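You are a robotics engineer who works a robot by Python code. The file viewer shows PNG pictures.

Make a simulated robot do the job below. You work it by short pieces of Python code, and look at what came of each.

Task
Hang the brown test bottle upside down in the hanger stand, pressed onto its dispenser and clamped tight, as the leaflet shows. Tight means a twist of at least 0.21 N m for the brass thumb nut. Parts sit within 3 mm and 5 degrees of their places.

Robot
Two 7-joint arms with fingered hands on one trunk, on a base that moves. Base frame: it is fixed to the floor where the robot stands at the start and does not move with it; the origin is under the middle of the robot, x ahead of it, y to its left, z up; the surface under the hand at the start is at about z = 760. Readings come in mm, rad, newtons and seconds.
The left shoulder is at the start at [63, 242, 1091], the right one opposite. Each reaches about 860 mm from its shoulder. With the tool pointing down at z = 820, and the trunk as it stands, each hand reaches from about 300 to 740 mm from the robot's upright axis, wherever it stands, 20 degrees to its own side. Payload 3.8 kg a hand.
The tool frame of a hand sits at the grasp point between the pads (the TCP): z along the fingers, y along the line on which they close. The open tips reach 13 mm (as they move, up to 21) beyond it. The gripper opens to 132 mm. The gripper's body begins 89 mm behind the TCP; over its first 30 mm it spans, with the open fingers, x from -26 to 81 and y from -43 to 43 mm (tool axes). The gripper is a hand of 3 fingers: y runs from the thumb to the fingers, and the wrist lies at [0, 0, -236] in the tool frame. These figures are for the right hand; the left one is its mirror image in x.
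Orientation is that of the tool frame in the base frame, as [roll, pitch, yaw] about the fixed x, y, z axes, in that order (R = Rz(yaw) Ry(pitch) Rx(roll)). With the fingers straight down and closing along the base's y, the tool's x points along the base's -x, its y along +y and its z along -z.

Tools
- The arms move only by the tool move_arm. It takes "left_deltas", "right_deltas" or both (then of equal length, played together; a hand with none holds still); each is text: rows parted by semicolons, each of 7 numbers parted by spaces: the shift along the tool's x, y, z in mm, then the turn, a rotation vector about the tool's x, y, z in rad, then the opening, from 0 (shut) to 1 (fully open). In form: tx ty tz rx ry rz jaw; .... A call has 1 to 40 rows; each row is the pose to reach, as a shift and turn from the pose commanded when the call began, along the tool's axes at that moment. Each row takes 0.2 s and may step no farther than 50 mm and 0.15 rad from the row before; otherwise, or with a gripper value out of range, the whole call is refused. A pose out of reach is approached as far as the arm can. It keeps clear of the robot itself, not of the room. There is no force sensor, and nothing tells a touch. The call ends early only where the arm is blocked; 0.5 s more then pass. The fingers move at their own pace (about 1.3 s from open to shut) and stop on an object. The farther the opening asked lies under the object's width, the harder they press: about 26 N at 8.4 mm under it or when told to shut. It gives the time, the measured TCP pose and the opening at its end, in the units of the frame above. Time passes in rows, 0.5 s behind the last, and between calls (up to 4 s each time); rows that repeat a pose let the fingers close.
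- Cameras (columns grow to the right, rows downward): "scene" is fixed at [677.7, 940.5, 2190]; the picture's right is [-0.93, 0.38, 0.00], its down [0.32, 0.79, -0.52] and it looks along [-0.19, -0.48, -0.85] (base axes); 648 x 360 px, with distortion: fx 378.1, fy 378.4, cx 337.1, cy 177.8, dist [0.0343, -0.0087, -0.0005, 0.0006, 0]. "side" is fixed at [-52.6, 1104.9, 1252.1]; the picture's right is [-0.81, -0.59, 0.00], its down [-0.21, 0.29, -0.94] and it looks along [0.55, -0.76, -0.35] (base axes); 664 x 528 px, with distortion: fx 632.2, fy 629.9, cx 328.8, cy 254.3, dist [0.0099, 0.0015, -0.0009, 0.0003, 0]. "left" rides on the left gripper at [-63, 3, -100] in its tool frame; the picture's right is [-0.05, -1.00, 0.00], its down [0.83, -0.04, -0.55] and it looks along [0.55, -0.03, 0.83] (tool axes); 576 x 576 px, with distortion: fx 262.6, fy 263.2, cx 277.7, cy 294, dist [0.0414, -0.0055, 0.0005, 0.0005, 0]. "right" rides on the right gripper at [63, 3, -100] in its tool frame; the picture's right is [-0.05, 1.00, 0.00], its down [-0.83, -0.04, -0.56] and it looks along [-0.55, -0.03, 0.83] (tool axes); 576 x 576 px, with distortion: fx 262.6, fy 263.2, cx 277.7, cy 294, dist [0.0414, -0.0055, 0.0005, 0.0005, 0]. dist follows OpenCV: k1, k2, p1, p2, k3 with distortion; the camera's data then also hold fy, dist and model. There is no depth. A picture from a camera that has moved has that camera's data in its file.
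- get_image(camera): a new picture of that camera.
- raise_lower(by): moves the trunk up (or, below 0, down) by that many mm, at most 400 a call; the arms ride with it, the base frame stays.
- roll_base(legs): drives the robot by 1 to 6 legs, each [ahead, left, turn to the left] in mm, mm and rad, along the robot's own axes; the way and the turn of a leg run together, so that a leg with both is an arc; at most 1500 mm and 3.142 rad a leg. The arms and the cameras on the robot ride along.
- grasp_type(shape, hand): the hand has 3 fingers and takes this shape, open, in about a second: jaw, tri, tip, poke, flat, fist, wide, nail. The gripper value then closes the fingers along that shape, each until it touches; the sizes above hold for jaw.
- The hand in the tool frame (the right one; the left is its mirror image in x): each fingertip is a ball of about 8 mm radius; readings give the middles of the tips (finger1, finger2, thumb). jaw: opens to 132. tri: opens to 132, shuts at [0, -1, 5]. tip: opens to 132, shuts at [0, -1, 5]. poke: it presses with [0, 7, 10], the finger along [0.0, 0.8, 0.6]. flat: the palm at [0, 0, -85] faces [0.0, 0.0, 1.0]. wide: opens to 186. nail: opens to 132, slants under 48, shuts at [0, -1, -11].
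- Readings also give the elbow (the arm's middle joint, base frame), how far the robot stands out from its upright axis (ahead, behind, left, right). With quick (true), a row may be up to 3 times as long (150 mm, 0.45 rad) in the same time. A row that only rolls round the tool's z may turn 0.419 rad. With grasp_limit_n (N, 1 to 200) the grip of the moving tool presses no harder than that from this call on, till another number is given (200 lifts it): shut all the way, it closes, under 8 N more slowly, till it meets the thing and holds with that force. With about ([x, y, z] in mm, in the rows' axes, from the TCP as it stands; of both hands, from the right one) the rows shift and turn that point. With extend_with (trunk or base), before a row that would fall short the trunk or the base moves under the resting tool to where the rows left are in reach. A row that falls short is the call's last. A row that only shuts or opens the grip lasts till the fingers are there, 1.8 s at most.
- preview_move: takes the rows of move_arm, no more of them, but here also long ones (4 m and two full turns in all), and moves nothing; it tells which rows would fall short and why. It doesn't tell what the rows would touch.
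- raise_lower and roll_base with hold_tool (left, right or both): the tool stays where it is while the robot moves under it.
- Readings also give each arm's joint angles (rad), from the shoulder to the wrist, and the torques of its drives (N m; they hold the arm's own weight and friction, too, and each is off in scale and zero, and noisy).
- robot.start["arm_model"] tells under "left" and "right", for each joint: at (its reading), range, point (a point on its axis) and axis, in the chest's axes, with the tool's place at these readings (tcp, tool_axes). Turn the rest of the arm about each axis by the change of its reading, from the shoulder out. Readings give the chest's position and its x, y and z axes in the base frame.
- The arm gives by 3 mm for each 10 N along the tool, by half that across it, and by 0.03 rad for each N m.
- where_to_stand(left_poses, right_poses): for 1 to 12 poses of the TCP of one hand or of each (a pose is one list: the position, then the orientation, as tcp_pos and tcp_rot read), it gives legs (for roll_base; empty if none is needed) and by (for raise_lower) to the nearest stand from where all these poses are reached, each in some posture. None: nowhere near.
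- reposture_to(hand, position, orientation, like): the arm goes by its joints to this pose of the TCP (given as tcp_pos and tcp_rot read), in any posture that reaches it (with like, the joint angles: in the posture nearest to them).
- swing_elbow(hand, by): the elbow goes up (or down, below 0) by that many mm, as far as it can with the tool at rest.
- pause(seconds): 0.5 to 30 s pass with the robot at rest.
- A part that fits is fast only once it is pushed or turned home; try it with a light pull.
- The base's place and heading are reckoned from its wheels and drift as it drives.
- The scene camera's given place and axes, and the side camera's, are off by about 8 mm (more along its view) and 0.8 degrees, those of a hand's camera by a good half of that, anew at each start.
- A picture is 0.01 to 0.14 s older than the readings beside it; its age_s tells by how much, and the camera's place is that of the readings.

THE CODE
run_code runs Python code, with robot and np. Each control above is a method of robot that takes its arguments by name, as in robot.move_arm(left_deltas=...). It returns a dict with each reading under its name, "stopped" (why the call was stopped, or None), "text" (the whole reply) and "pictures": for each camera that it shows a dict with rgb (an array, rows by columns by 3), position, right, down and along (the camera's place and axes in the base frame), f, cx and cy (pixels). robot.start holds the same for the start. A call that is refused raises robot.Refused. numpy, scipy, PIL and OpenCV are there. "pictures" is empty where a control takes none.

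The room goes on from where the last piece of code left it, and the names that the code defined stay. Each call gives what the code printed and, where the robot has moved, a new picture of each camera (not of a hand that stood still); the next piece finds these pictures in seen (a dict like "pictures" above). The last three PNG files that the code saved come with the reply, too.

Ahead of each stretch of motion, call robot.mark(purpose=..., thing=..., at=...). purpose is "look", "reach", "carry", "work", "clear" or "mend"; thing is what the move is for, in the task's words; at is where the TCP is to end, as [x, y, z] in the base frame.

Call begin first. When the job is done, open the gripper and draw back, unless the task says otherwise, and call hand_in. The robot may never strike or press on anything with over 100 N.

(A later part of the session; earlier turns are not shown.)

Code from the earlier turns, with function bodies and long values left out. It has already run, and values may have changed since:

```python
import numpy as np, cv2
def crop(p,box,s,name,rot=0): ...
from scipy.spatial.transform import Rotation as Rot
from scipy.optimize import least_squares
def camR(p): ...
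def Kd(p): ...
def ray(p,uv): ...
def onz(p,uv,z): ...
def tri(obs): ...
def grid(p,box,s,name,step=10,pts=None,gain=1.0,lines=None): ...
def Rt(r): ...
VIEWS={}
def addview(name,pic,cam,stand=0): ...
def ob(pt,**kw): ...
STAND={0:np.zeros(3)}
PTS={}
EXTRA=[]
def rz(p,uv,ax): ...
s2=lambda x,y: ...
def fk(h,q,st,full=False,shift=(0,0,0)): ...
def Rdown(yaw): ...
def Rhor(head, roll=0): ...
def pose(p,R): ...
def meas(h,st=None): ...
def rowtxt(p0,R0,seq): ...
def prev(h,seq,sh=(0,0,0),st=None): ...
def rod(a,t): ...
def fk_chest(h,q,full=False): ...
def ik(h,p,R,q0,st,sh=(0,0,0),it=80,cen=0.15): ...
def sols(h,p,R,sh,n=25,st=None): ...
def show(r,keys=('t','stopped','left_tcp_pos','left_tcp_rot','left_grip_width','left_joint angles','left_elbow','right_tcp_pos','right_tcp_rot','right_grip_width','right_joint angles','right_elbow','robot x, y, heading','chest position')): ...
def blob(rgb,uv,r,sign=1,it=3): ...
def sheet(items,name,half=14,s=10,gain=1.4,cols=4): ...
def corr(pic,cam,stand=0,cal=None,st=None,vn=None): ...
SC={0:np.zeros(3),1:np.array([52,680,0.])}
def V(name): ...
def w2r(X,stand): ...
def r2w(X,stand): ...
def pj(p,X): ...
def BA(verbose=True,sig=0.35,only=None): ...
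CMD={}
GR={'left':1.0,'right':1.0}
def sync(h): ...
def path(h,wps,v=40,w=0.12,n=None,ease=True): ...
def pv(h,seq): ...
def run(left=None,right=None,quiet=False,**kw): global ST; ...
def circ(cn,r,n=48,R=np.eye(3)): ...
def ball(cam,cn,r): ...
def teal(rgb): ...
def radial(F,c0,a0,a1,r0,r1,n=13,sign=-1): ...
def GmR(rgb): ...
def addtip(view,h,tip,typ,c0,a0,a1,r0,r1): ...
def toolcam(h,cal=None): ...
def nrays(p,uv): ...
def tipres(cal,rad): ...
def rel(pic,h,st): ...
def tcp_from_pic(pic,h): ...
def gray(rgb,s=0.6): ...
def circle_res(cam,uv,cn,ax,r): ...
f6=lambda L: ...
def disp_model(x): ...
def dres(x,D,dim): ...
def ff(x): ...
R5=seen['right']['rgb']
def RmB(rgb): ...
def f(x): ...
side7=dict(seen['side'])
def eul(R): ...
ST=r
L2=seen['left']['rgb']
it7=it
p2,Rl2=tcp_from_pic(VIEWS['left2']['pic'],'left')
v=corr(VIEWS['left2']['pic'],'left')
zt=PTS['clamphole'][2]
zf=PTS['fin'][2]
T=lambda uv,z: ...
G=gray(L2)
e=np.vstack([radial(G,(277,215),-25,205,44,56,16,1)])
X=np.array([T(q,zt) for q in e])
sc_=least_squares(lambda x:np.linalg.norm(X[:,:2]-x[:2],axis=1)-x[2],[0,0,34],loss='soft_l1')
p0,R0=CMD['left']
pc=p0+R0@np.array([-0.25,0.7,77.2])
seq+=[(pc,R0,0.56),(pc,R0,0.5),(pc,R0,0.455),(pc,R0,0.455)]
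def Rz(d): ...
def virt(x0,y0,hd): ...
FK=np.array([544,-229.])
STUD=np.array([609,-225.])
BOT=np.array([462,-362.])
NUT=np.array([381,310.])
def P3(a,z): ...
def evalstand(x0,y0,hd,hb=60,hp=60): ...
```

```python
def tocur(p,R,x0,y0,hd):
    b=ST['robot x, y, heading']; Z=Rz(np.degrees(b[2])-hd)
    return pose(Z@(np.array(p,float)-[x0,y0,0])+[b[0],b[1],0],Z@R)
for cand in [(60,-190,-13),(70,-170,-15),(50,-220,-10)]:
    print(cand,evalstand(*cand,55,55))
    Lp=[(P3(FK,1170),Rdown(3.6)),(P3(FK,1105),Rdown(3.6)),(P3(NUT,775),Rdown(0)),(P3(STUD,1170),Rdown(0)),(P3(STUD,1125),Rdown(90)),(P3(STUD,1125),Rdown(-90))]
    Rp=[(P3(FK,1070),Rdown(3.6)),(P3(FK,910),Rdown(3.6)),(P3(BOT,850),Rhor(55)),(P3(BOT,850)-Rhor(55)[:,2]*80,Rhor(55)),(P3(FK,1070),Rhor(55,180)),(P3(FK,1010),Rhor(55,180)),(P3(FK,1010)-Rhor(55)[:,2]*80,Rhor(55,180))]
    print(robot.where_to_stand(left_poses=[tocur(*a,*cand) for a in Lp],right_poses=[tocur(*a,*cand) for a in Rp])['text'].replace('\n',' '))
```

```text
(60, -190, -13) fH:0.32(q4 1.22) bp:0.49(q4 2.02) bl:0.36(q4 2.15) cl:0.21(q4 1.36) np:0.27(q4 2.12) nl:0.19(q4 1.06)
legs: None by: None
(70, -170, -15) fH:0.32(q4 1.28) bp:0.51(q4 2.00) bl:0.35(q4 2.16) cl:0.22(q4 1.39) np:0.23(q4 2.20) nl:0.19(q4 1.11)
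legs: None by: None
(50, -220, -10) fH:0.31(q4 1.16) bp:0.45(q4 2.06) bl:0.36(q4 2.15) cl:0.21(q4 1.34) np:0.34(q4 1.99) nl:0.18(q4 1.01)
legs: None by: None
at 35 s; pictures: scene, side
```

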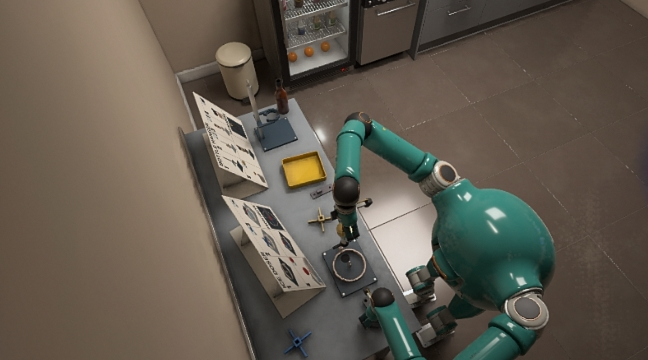

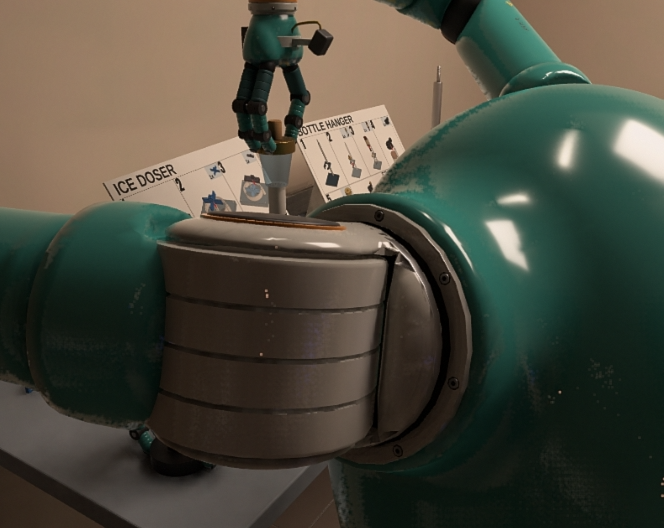

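```python
cand=(60,-190,-13)
for h,L in(('left',Lp),('right',Rp)):
    for a in L: print(h,a[0],robot.where_to_stand(**{h+'_poses':[tocur(*a,*cand)]})['text'].replace('\n',' '))
```

```text
left [ 544. -229. 1170.] legs: [[0.0, 0.0, -0.262]] by: 0.0
left [ 544. -229. 1105.] legs: [] by: 0.0
left [381. 310. 775.] legs: [] by: 0.0
left [ 609. -225. 1170.] legs: [[75.0, -150.0, 0.0]] by: 0.0
left [ 609. -225. 1125.] legs: [[0.0, 0.0, -0.262]] by: 0.0
left [ 609. -225. 1125.] legs: [[0.0, 0.0, -0.262]] by: 0.0
right [ 544. -229. 1070.] legs: [[0.0, 0.0, 0.262]] by: 0.0
right [ 544. -229.  910.] legs: [[0.0, 75.0, 0.0]] by: 0.0
right [ 462. -362.  850.] legs: [] by: 0.0
right [ 416.11 -427.53  850.  ] legs: [] by: 0.0
right [ 544. -229. 1070.] legs: [] by: 0.0
right [ 544. -229. 1010.] legs: [] by: -100.0
right [ 498.11 -294.53 1010.  ] legs: [] by: -100.0
at 35 s; pictures: scene, side
```

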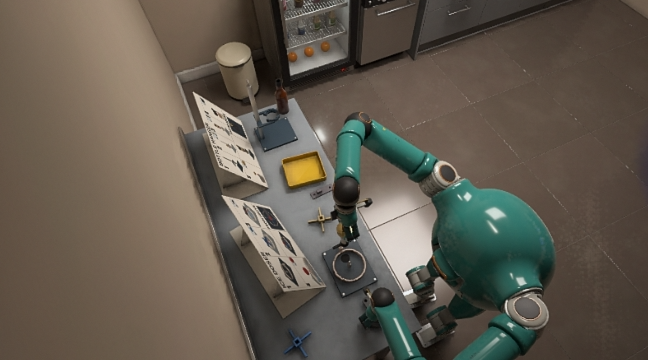

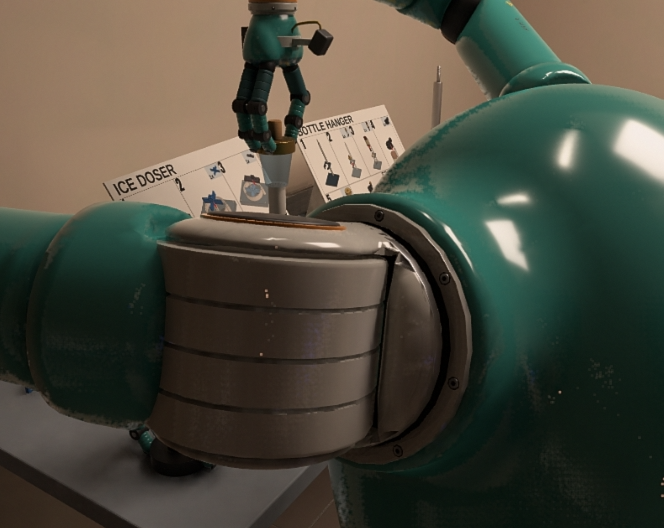

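```python
def tc_(p,R,cand):
    b=ST['robot x, y, heading']; Z=Rz(np.degrees(b[2])-cand[2]); return Z@(np.array(p,float)-[cand[0],cand[1],0])+[b[0],b[1],0],Z@R
def prevc(h,L):
    t=rowtxt(*CMD[h],[(p,R,GR[h]) for p,R in L])
    try: return robot.preview_move(**{h+'_deltas':t})['text'].split('\n')[0]
    except robot.Refused as e: return 'REFUSED '+str(e)
for cand in [(60,-190,-13),(90,-220,-8),(100,-260,0),(110,-200,-10)]:
    w=tc_((490,20,1150),Rdown(3.6),cand); print(cand,w[0])
    L=[(pc+[0,0,100],CMD['left'][1]),((470,850,1000),Rdown(-30)),w]+[tc_(*a,cand) for a in [(P3(FK,1165),Rdown(3.6)),(P3(FK,1105),Rdown(3.6)),(P3(FK,1165),Rdown(3.6)),(P3(STUD,1160),Rdown(0)),(P3(STUD,1125),Rdown(90)),(P3(STUD,1125),Rdown(-60))]]
    print('  L',prevc('left',L))
    print('  R',prevc('right',[tc_(P3(FK,1060),Rdown(3.6),cand)]))
```

```text
(60, -190, -13) [ 421.02  984.21 1150.  ]
  L left hand would fall short: row 8, 9 (row 8: joint 6, 7 at its end (1 is at the shoulder); short by 15.0 mm and 2.077 rad; another posture of the arm reaches the last pose; with extend_with the robot looks for a place from which the rows are in reach)
  R every row is in reach
(90, -220, -8) [ 412.05  976.13 1150.  ]
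  L every row is in reach
  R right hand would fall short: row 1 (row 1: the arm would meet the other arm; short by 16.0 mm and 0.017 rad; the last pose is in reach with the trunk moved by -50.0 mm; with extend_with the robot looks for a place from which the rows are in reach)
(100, -260, 0) [ 439.45  963.01 1150.  ]
  L every row is in reach
  R right hand would fall short: row 1 (row 1: the arm would meet the other arm; short by 7.0 mm and 0.0 rad; the last pose is in reach with the trunk moved by -50.0 mm; with extend_with the robot looks for a place from which the rows are in reach)
(110, -200, -10) [ 385.45  965.22 1150.  ]
  L left hand would fall short: row 8, 9 (row 8: joint 6, 7 at its end (1 is at the shoulder); short by 13.0 mm and 1.92 rad; another posture of the arm reaches the last pose; with extend_with the robot looks for a place from which the rows are in reach)
  R right hand would fall short: row 1 (row 1: the arm would meet the other arm; short by 36.0 mm and 0.035 rad; the last pose is in reach with the trunk moved by -50.0 mm; with extend_with the robot looks for a place from which the rows are in reach)
at 35 s; pictures: scene, side
```

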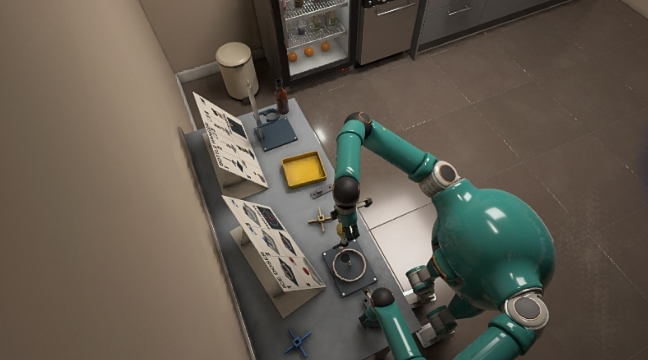

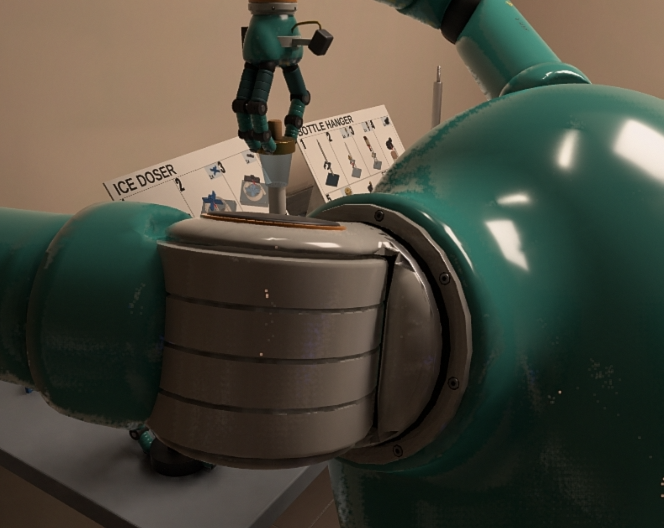

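```python
cand=(80,-210,-10); print(evalstand(*cand,58,58))
w=tc_((490,25,1150),Rdown(3.6),cand); print(w[0])
R0=CMD['left'][1]
seq=[(pc,R0,0.43)]; GR['left']=0.43
seq+=path('left',[(pc+[0,0,50],R0,0.43),((450,800,960),Rdown(-45),0.43),(w[0],w[1],0.43)],v=40,w=0.13)
print(len(seq),pv('left',seq))
q=np.array(ST['left_joint angles'])
for p,R,g in seq[::3]:
    q,e,m,el=ik('left',p,R,q,ST,it=20,cen=0.05); print(q,round(m,2))
robot.mark(purpose='carry',thing='clamp',at=[float(a) for a in w[0]])
r=run(left=seq)
```

```text
fH:0.33(q4 1.35) bp:0.42(q4 2.10) bl:0.28(q4 2.23) cl:0.22(q4 1.44) np:0.28(q4 2.09) nl:0.20(q4 1.16)
[ 412.23  985.42 1150.  ]
17 every row is in reach
[ 1.88  0.75 -1.6   1.97 -1.69  1.26 -1.34] 0.54
[ 2.01  0.85 -1.5   2.04 -1.5   1.37 -1.23] 0.47
[ 2.11  1.08 -1.42  2.11 -1.32  1.46 -0.99] 0.4
[ 2.23  1.3  -1.37  2.11 -1.15  1.58 -0.78] 0.4
[ 2.35  1.5  -1.34  2.06 -1.02  1.76 -0.58] 0.25
[ 2.45  1.65 -1.33  1.95 -0.95  1.95 -0.4 ] 0.05
left t 39.4 pos [ 411.5  984.9 1148.8] err [-0.73 -0.52 -1.2 ] rot err(deg,base) [-0.24 -0.12 -0.04] grip 61.6 
  q [2.414, 1.66, -1.279, 1.946, -0.955, 1.976, -0.38] tau [9.31, -2.62, 7.6, -3.82, -0.05, 0.01, -0.15] elbow [235.0, 1189.4, 1254.7] tips [[-11.9, 37.4, 4.6], [12.3, 38.3, 4.6], [0.1, -40.4, 4.8]] chest [79.1, 680.7, 1104.7]
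at 39 s; pictures: scene, left, side
```

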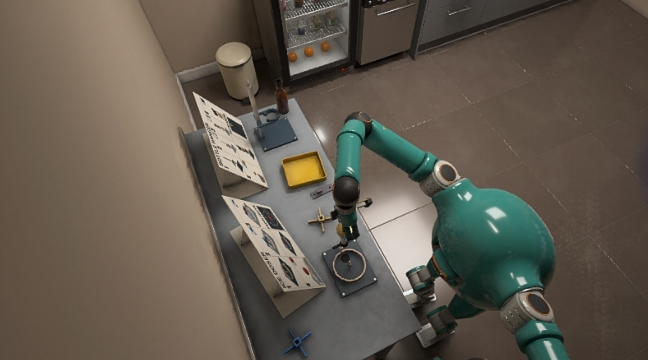

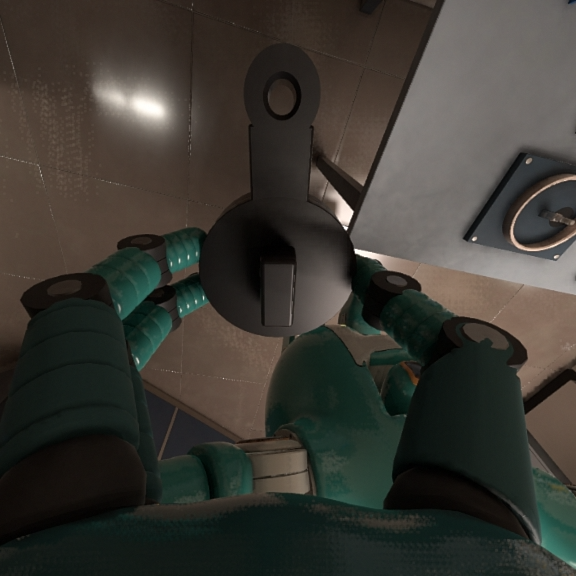

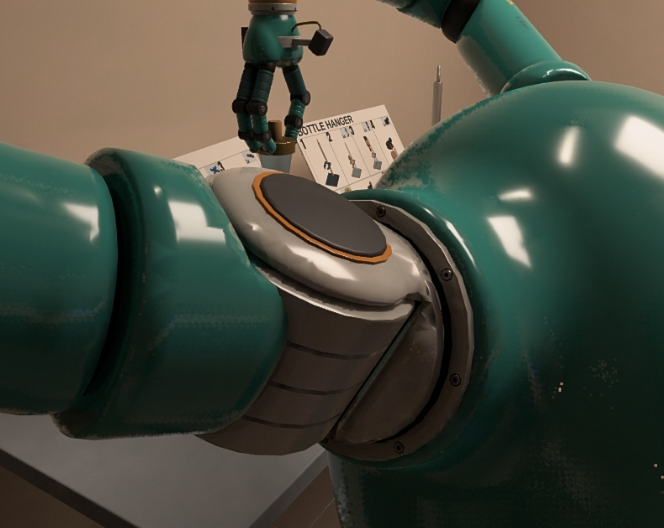

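```python
addview('left4',dict(seen['left']),'left',1)
Rp=[(P3(FK,1070),Rdown(3.6)),(P3(FK,910),Rdown(3.6)),(P3(BOT,850),Rhor(58)),(P3(BOT,850)-Rhor(58)[:,2]*80,Rhor(58)),(P3(FK,1070),Rhor(58,180)),(P3(FK,1010),Rhor(58,180)),(P3(FK,1010)-Rhor(58)[:,2]*80,Rhor(58,180))]
for a in Rp: print(a[0],robot.where_to_stand(right_poses=[tocur(*a,*cand)])['text'].replace('\n',' '))
w=tc_((495,-225,1075),Rdown(3.6),cand); print(w[0])
print(prevc('right',[w,tc_(P3(FK,1060),Rdown(3.6),cand),tc_(P3(FK,905),Rdown(3.6),cand)]))
```

```text
[ 544. -229. 1070.] legs: [[0.0, 75.0, 0.0]] by: 0.0
[ 544. -229.  910.] legs: [] by: 0.0
[ 462. -362.  850.] legs: [] by: 0.0
[ 419.61 -429.84  850.  ] legs: [] by: 0.0
[ 544. -229. 1070.] legs: [] by: 0.0
[ 544. -229. 1010.] legs: [] by: 0.0
[ 501.61 -296.84 1010.  ] legs: [] by: 0.0
[ 462.53  740.48 1075.  ]
every row is in reach
at 39 s; pictures: scene, side
```

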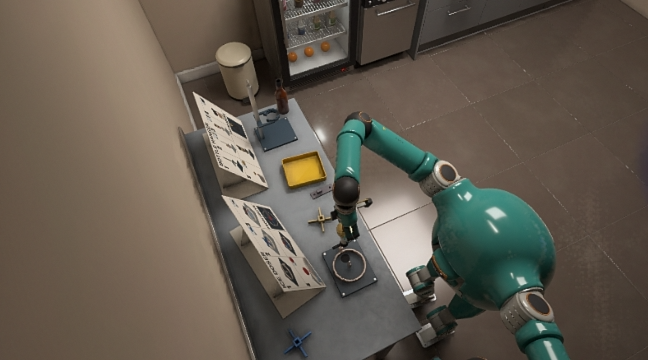

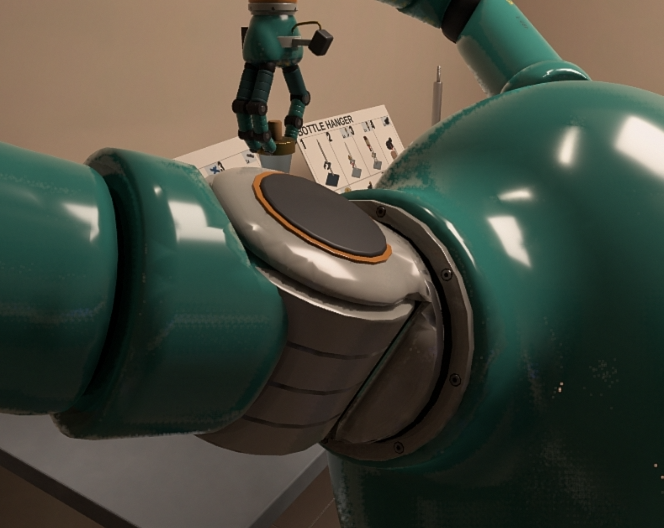

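```python
robot.mark(purpose='carry',thing='dispenser',at=[495,-225,1075])
r=run(right=path('right',[(w[0],w[1],0.31)],v=42))
b0=np.array(ST['robot x, y, heading'])
r=robot.roll_base(legs=[[21,-878,0],[0,0,-0.182]]); ST=r; show(r)
b1=np.array(ST['robot x, y, heading'])
for h in CMD:
    Z=Rz(np.degrees(b1[2]-b0[2])); CMD[h]=(Z@(CMD[h][0]-[b0[0],b0[1],0])+[b1[0],b1[1],0],Z@CMD[h][1]); print(h,CMD[h][0],meas(h)[0])
```

```text
right t 41.7 pos [ 462.6  740.6 1073.3] err [ 0.07  0.12 -1.7 ] rot err(deg,base) [0.26 0.06 0.13] grip 44.1 
  q [2.423, 0.637, -1.33, 1.555, 2.049, -1.662, -0.325] tau [12.12, 4.92, 6.66, -3.35, 0.07, 0.03, -0.03] elbow [411.7, 447.5, 1266.9] tips [[12.1, 31.2, 4.3], [-11.8, 31.8, 5.3], [-0.3, -30.5, 4.6]] chest [80.8, 681.3, 1100.6]
t 50.6
stopped None
left_tcp_pos [504.4, 27.8, 1148.8]
left_tcp_rot [-3.141, 0.001, -3.08]
left_grip_width 61.6
left_joint angles [2.494, 1.662, -1.351, 1.941, -0.946, 1.976, -0.389]
left_elbow [365.9, 258.5, 1251.0]
right_tcp_pos [512.1, -223.1, 1073.1]
right_tcp_rot [3.137, 0.0, -3.079]
right_grip_width 44.1
right_joint angles [2.421, 0.639, -1.33, 1.559, 2.049, -1.66, -0.323]
right_elbow [409.1, -501.4, 1269.1]
robot x, y, heading [92.9, -207.8, -0.173]
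chest position [125.6, -212.1, 1100.7]
left [ 502.56   27.93 1150.  ] [ 504.4   27.8 1148.8]
right [ 507.94 -222.07 1075.  ] [ 512.1 -223.1 1073.1]
at 51 s; pictures: scene, right, left, side
```

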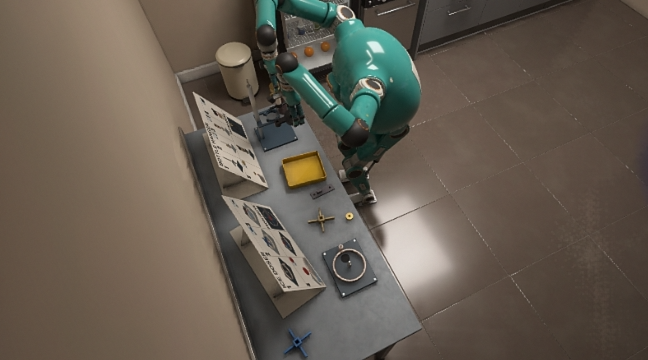

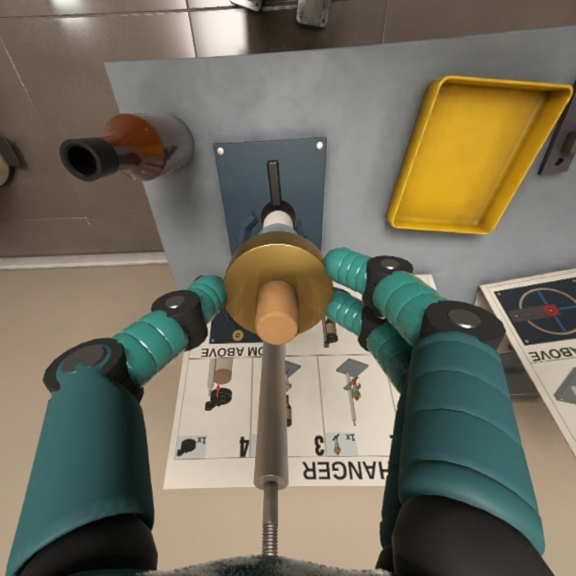

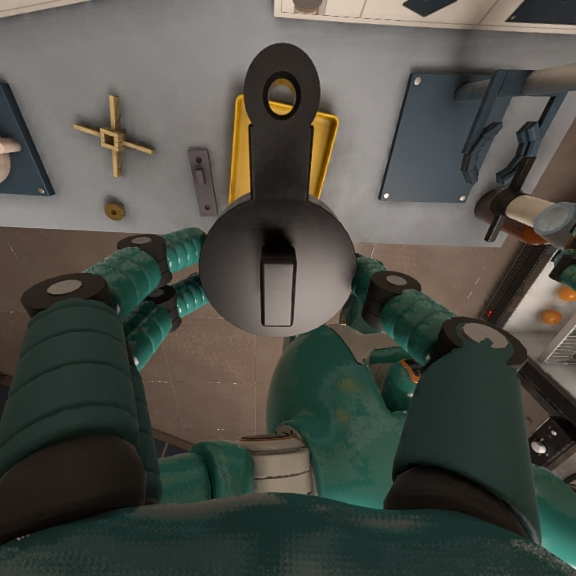

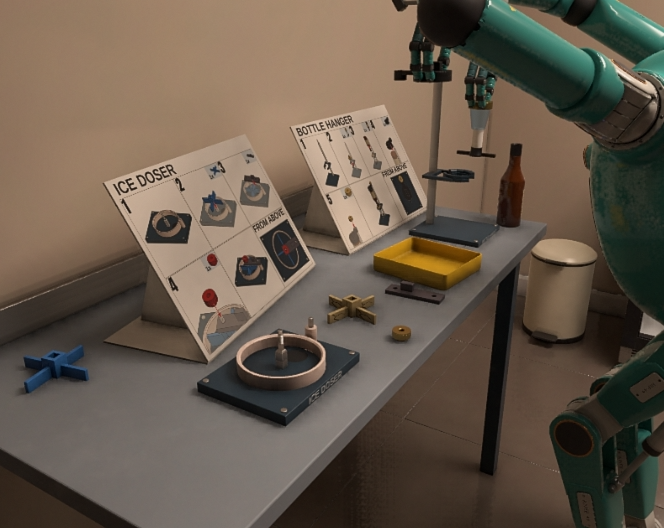

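```python
STAND[2]=np.zeros(3); SC[2]=np.array([93,-208,0.])
gr=robot.get_image(camera='right')['pictures']['right']; gl=robot.get_image(camera='left')['pictures']['left']
print(tcp_from_pic(seen['right'],'right')[0],tcp_from_pic(gr,'right')[0],tcp_from_pic(seen['left'],'left')[0],tcp_from_pic(gl,'left')[0])
addview('right8',dict(gr),'right',2); addview('left5',dict(gl),'left',2); side8=dict(seen['side'])
it=[]
for vw,n,uv,rr,sg in [('right8','H1',(220,151),6.5,1),('right8','H2',(319,145),6.5,1),('right8','bottop',(82,160),20,-1),('left5','H1',(462,198),4,1),('left5','H2',(386,197),4.5,1),('left5','H3',(417,81),6,1),('left5','I1',(41,191),4.5,1),('left5','nut',(114,210),3.5,-1),('left5','ph1',(206,207),3.5,-1),('left5','cross',(108,139),4,-1)]:
    rgb=VIEWS[vw]['pic']['rgb']; u=blob(rgb,uv,rr,sg); it.append((vw+' '+n,rgb,u)); print(vw,n,u,pj(V(vw),PTS[n])[0])
sheet(it,'a.png')
grid(gl,(420,50,576,260),6,'b.png',gain=1.6)
grid(gr,(160,330,400,570),5,'c.png',gain=1.1)
```

```text
[ 511.35 -222.3  1073.24] [ 511.35 -222.3  1073.24] [ 504.19   27.75 1150.2 ] [ 504.19   27.75 1150.2 ]
right8 H1 [220.14 150.32] [217.27 139.58]
right8 H2 [319.19 144.77] [318.43 134.3 ]
right8 bottop [ 81.43 159.63] [ 72.27 140.75]
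left5 H1 [461.72 197.98] [460.3  202.63]
left5 H2 [385.77 195.37] [385.12 199.86]
left5 H3 [416.75  81.27] [415.3   88.78]
left5 I1 [ 42.06 190.84] [ 45.45 197.22]
left5 nut [113.39 212.39] [115.83 217.47]
left5 ph1 [206.4  207.78] [208.49 212.47]
left5 cross [110.42 141.25] [112.28 147.97]
at 51 s; pictures: a.png, b.png, c.png
```

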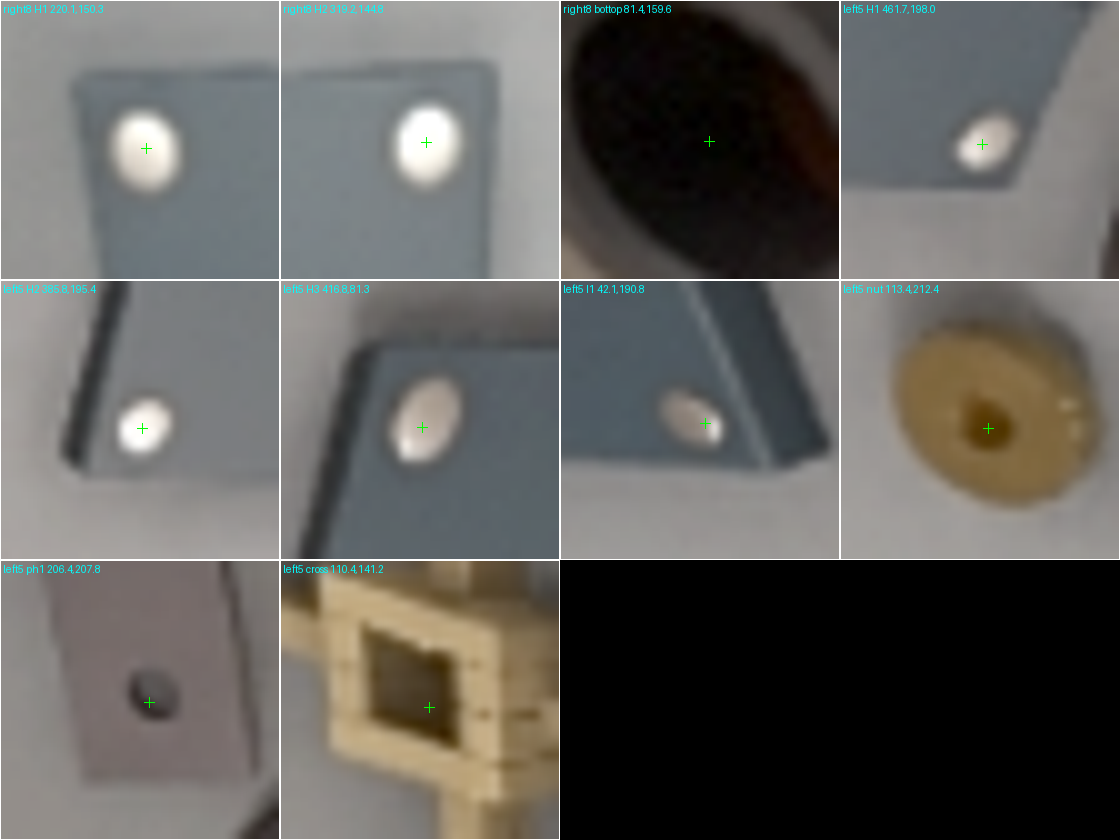

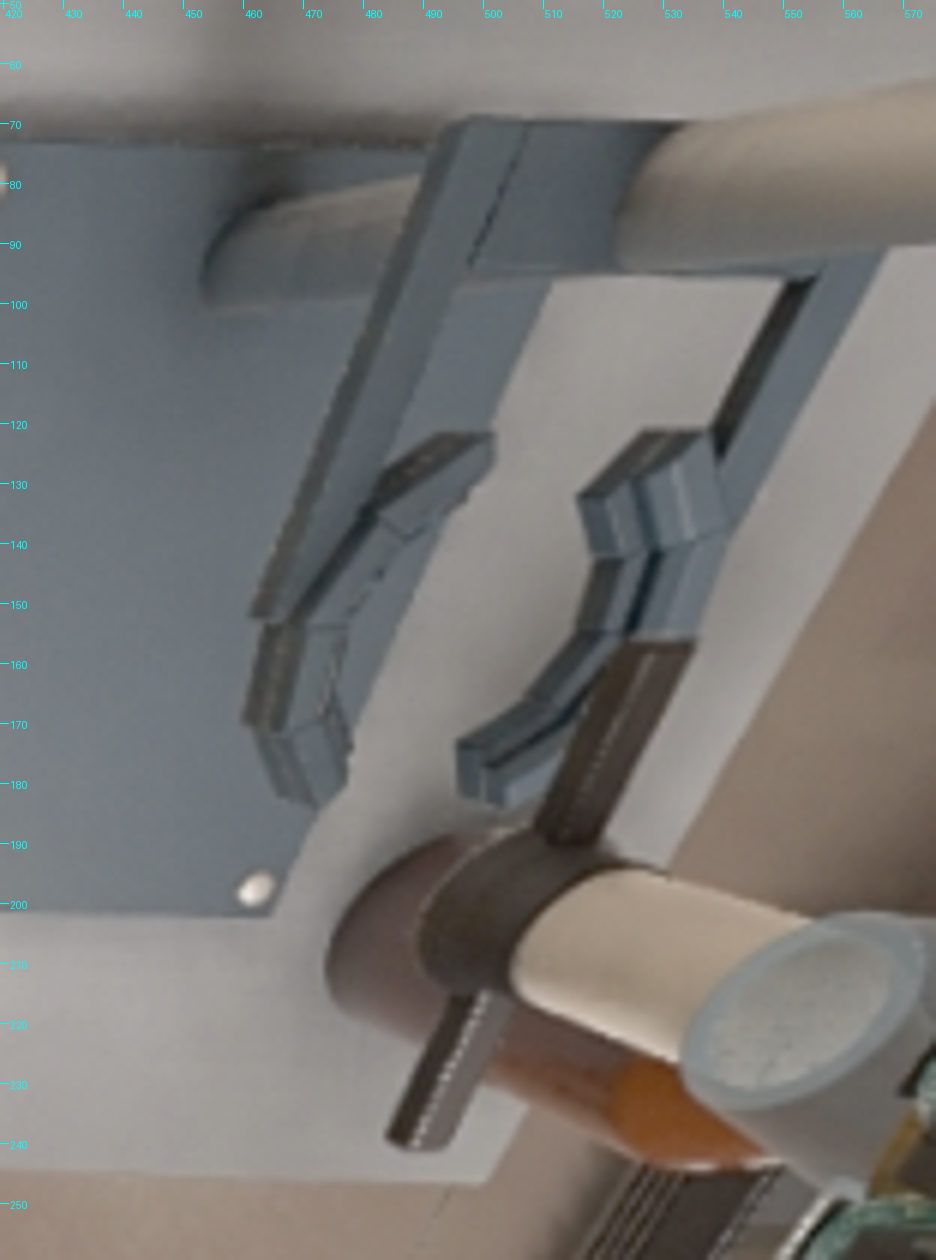

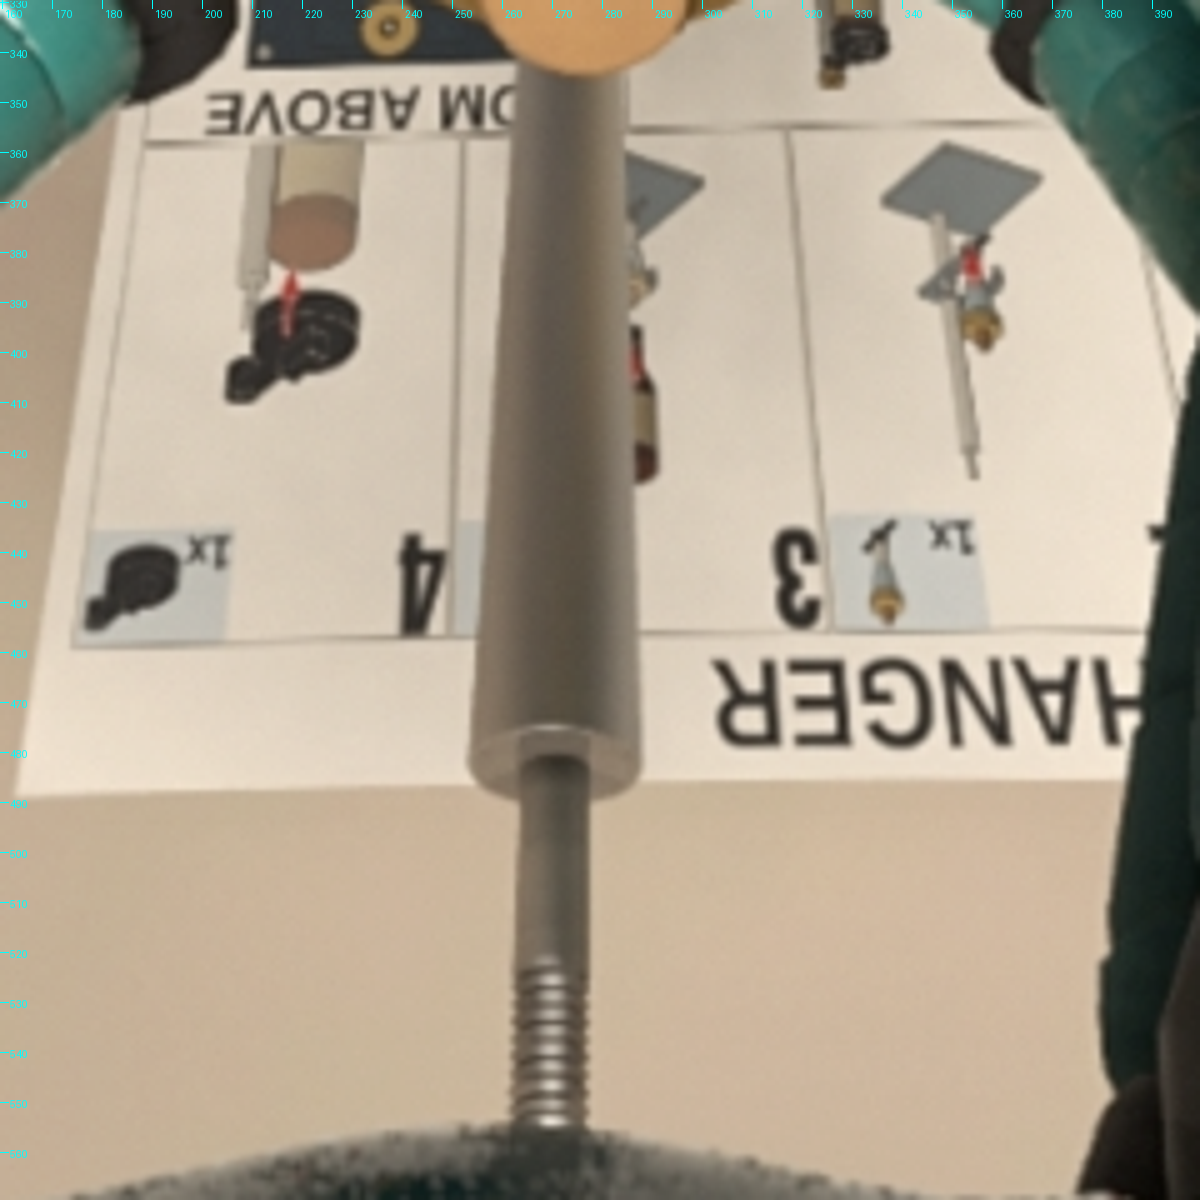

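```python
ob('H1',right8=(220.1,150.5),left5=(462.2,197.7)); ob('H2',right8=(319.3,145.0),left5=(386.0,195.2)); ob('H3',left5=(417.1,80.6))
ob('I1',left5=(40.3,190.1)); ob('nut',left5=(113.3,212.3)); ob('ph1',left5=(206.9,206.9)); ob('cross',left5=(108.7,139.1))
BA(only=['H1','H2','H3','nut'])
grid(side7,(425,58,455,98),25,'a.png',gain=1.4,step=5)
grid(gr,(50,100,210,200),7,'b.png',gain=1.5)
grid(gl,(450,60,570,195),9,'c.png',gain=1.7)
```

```text
scene [ 1.99  0.44 -4.55] [ 0.68 -0.53 -0.49] sd [4.29 4.15 3.38] [0.14 0.16 0.16]
side [0.2  4.15 0.76] [-0.13  0.12  0.1 ] sd [2.53 2.26 2.48] [0.13 0.12 0.13]
left [ 0.03  6.   -1.38] [ 0.2  -0.27  0.26] sd [0.47 0.48 0.54] [0.16 0.13 0.12]
right [ 3.15 -3.18 -2.34] [ 0.1  -0.18 -0.27] sd [0.33 0.33 0.51] [0.12 0.11 0.11]
stand 1 [-0.54 -4.58] 0.010992330000976264
stand 2 [-11.04  -2.57] 0.15228846815007974
 vn right0 [ 0.06 -0.12  0.4 ] [ 0.07  0.01 -0.03]
 vn left0 [ 0.08  0.1  -0.01] [-0.02 -0.04  0.09]
 vn right1 [-0.07  0.15 -0.05] [-0.01 -0.03 -0.06]
 vn left1 [-0.23 -0.08  0.13] [ 0.01 -0.06 -0.09]
 vn right2 [-0.14  0.25  0.25] [-0.04  0.05 -0.13]
 vn right5 [-0.34  0.18  0.09] [-0.09 -0.13  0.15]
 vn right6 [-0.05 -0.16 -0.61] [ 0.04 -0.02 -0.02]
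 vn right7 [ 0.2   0.56 -0.33] [-0.09  0.01  0.04]
 vn left2 [0.52 0.13 0.25] [-0.03  0.05  0.02]
 vn right8 [-0.09 -0.21 -0.16] [ 0.07 -0.03  0.  ]
 vn left5 [-0.07 -0.44  0.16] [ 0.12  0.05 -0.03]
H1 [ 470.8  -298.44  772.77] sd [1.65 1.57 1.76] right0:0.2 side0:0.4 scene0:0.3 right8:0.1 left5:0.1
H2 [ 462.52 -166.86  772.77] sd [1.45 1.28 1.75] right0:0.2 side0:0.1 scene0:0.2 right8:0.0 left5:0.2
H3 [ 613.75 -156.89  772.78] sd [1.67 1.41 1.77] right0:0.1 side0:0.1 scene0:0.2 left5:0.0
nut [381.21 309.24 776.36] sd [1.15 1.11 1.12] right0:0.1 left0:0.2 side0:0.2 scene0:0.2 right1:0.3 right7:0.2 left5:0.9
at 51 s; pictures: a.png, b.png, c.png
```

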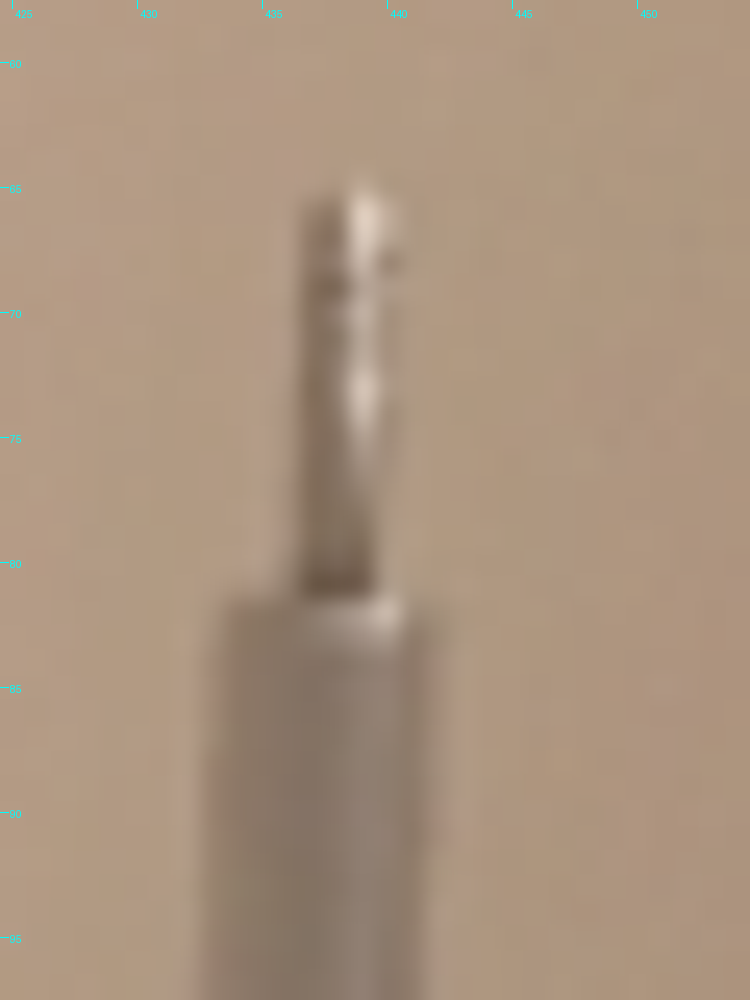

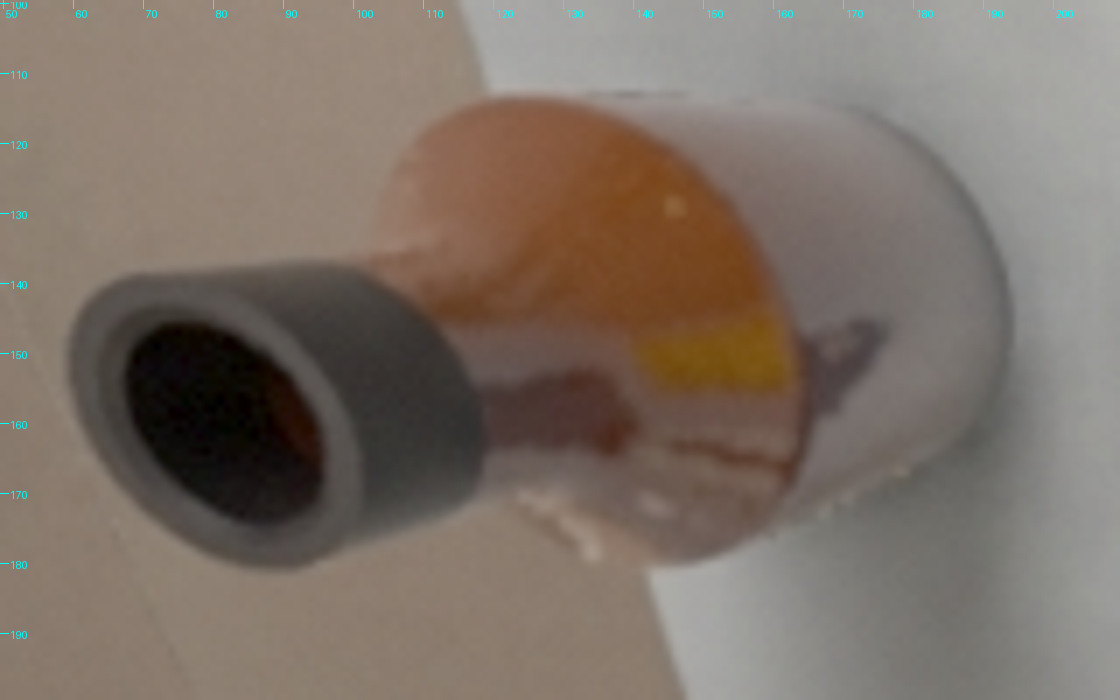

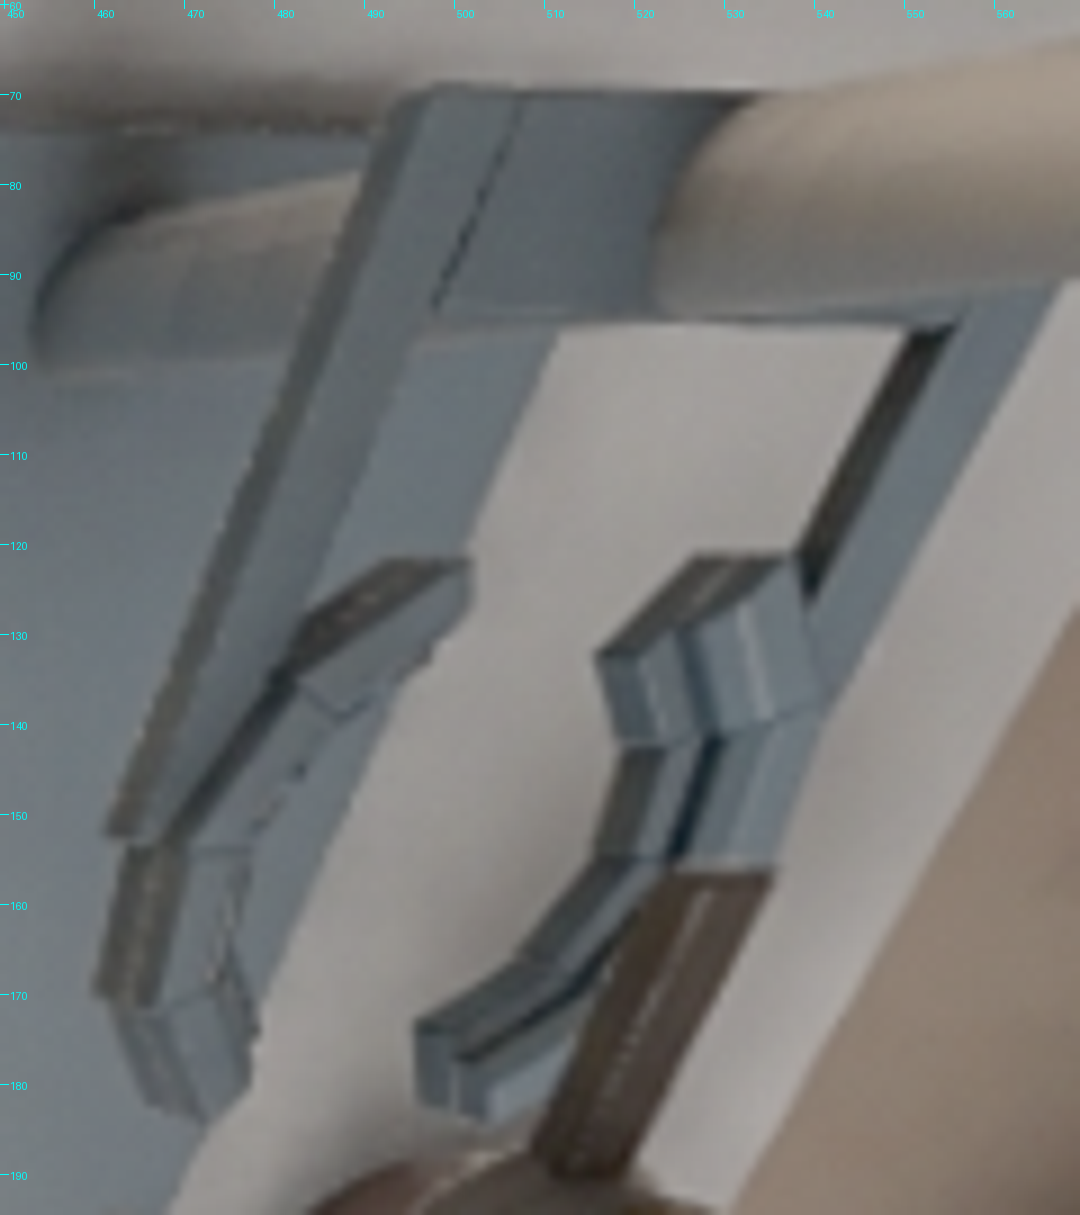

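```python
ob('posttop',right8=(270.3,481.7),side0=(437.7,81.9),scene0=(248.7,85.3))
ob('bottop',right8=(80.7,159.6))
ob('stud',side0=(438.5,65.3),scene0=(247.4,80.2))
EXTRA.append(lambda p,c,s:(p['stud'][:2]-p['posttop'][:2])/0.1)
BA(only=['H1','H2','H3','posttop','stud','bottop'])
a=PTS['H3']-PTS['H2']; b=PTS['H2']-PTS['H1']; print('yaw',np.degrees(np.arctan2(a[1],a[0])),np.degrees(np.arctan2(b[1],b[0]))-90,'plate centre',(PTS['H1']+PTS['H3'])/2)
g9=lambda x,y:(450+x/9-.5,60+y/9-.5)
# (view, uv, angle, radius key, z key)
FO=[('left5',g9(470,562),30,0,0),('left5',g9(297,680),60,0,0),('left5',g9(188,847),90,0,0),('left5',g9(155,1008),120,0,0),('left5',g9(208,1122),150,0,0),('left5',g9(793,556),-30,0,0),('left5',g9(824,700),-60,0,0),
('left5',g9(388,560),30,0,1),('left5',g9(128,845),90,0,1),('left5',g9(95,995),120,0,1),('left5',g9(148,1105),150,0,1),('left5',g9(695,555),-30,0,1),
('left5',g9(595,655),-30,1,1),('left5',g9(620,745),-60,1,1),('left5',g9(593,858),-90,1,1),('left5',g9(517,960),-120,1,1),('left5',g9(415,1022),-150,1,1),
('left5',g9(637,652),-30,1,2),('left5',g9(662,743),-60,1,2),('left5',g9(637,858),-90,1,2),('left5',g9(555,960),-120,1,2),('left5',g9(450,1022),-150,1,2),
('left5',g9(672,630),-30,2,2),('left5',g9(703,735),-60,2,2),('left5',g9(668,858),-90,2,2),('left5',g9(455,1062),-150,2,2),
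('right0',(155.9,268.8),150,0,1),('right0',(150.1,296.3),-30,1,1),('right0',(140.8,275.8),-150,1,1),('right0',(135.8,271.3),-150,0,1),('side0',(473.7,172.3),-150,0,0),('side0',(473.7,178.3),-150,0,1)]
VV={k:V(k) for k in('left5','right0','side0')}
def fp(x,a,rk,zk): t=np.radians(a+x[2]); return np.array([x[0]+x[3+rk]*np.cos(t),x[1]+x[3+rk]*np.sin(t),x[6+zk]])
sf=least_squares(lambda x:np.concatenate([pj(VV[v],fp(x,a,rk,zk))[0]-uv for v,uv,a,rk,zk in FO]),[545,-229,3.7,35,22,27,905,890,897],loss='soft_l1',f_scale=.5)
print(sf.x); print(sf.fun.reshape(-1,2).T)
print('post-fork',PTS['posttop'][:2]-sf.x[:2])
```

```text
scene [-1.59 -0.9  -7.59] [ 0.65 -0.42 -0.63] sd [3.95 3.89 3.24] [0.14 0.14 0.15]
side [1.24 4.89 0.29] [-0.1   0.07  0.15] sd [2.49 2.06 2.47] [0.11 0.12 0.12]
left [-0.03  5.99 -1.41] [ 0.2  -0.25  0.28] sd [0.47 0.48 0.53] [0.16 0.12 0.12]
right [ 3.29 -3.22 -2.34] [ 0.08 -0.22 -0.33] sd [0.33 0.33 0.51] [0.12 0.11 0.1 ]
stand 1 [-0.69 -4.34] 0.0023376599588721464
stand 2 [-10.75  -2.45] 0.21212662794035445
 vn right0 [ 0.1  -0.08  0.3 ] [ 0.07  0.03 -0.02]
 vn left0 [0.09 0.11 0.01] [-0.03 -0.03  0.08]
 vn right1 [-0.05  0.1  -0.07] [ 0.   -0.01 -0.04]
 vn left1 [-0.26 -0.09  0.17] [ 0.01 -0.08 -0.1 ]
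 vn right2 [-0.14  0.24  0.25] [-0.05  0.06 -0.13]
 vn right5 [-0.33  0.2   0.08] [-0.09 -0.13  0.15]
 vn right6 [-0.05 -0.13 -0.6 ] [ 0.04 -0.02 -0.02]
 vn right7 [ 0.21  0.57 -0.35] [-0.09  0.02  0.04]
 vn left2 [0.5  0.05 0.2 ] [-0.02  0.05  0.02]
 vn right8 [ 0.04 -0.3  -0.07] [ 0.08 -0.07 -0.06]
 vn left5 [ 0.07 -0.44  0.14] [0.13 0.07 0.  ]
H1 [ 471.27 -298.69  772.76] sd [1.57 1.5  1.43] right0:0.2 side0:0.5 scene0:0.2 right8:0.2 left5:0.1
H2 [ 462.78 -167.05  772.75] sd [1.4  1.26 1.42] right0:0.2 side0:0.2 scene0:0.3 right8:0.1 left5:0.2
H3 [ 614.16 -157.02  772.76] sd [1.57 1.38 1.44] right0:0.2 side0:0.1 scene0:0.2 left5:0.1
bottop [ 462.49 -362.81  959.04] sd [1.55 1.81 1.48] right0:0.3 side0:0.4 scene0:0.2 right8:0.0
posttop [ 606.3  -222.72 1105.18] sd [1.71 1.43 0.82] right8:0.1 side0:0.2 scene0:0.4
stud [ 606.31 -222.7  1139.75] sd [1.71 1.43 1.29] side0:0.4 scene0:1.3
yaw 3.7941635109509204 3.6896767905508057 plate centre [ 542.72 -227.85  772.76]
[ 542.62 -226.18    3.64   36.53   24.32   28.15  908.43  895.25  902.45]
[[-0.12  0.14 -0.18  0.29  0.38 -1.39 -0.07  0.53 -0.35  0.46  0.49 -0.3  -0.29  0.29  0.06 -0.05 -0.12 -0.04  0.53 -0.1   0.18  0.16 -0.4  -0.02 -0.18 -0.27
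  -0.07  0.31  0.36 -0.55  0.7   0.23]
 [-1.55 -0.15  0.2   0.15  0.04  0.09 -0.7  -1.29 -0.73 -0.12 -0.16  0.21  0.33 -0.22 -0.61 -0.49  0.53  0.89  0.41  0.03  0.36  1.51 -0.21 -0.61  0.13  0.12
  -0.04 -0.73 -0.05 -0.51 -0.98 -1.39]]
post-fork [63.68  3.46]
at 51 s; pictures: none, as the robot has not moved
```

```python
tc=toolcam('right'); tl=toolcam('left')
R8=VIEWS['right8']['pic']['rgb']; G8=gray(R8)
col=np.vstack([radial(RmB(R8),(278,288),25,60,45,60,3),radial(RmB(R8),(278,288),120,160,45,60,3)])
rim=radial(G8,(278,288),-130,-60,40,50,7)
base=radial(G8,(278,217),-170,-120,13,22,4,1); base=np.vstack([base,radial(G8,(278,217),-60,-10,13,22,4,1)])
grid(VIEWS['right8']['pic'],(200,140,360,350),5,'a.png',gain=1.4,pts=np.vstack([col,rim,base]))
grid(side8,(455,60,510,170),10,'b.png',gain=1.7)
```

```text
at 51 s; pictures: a.png, b.png
```

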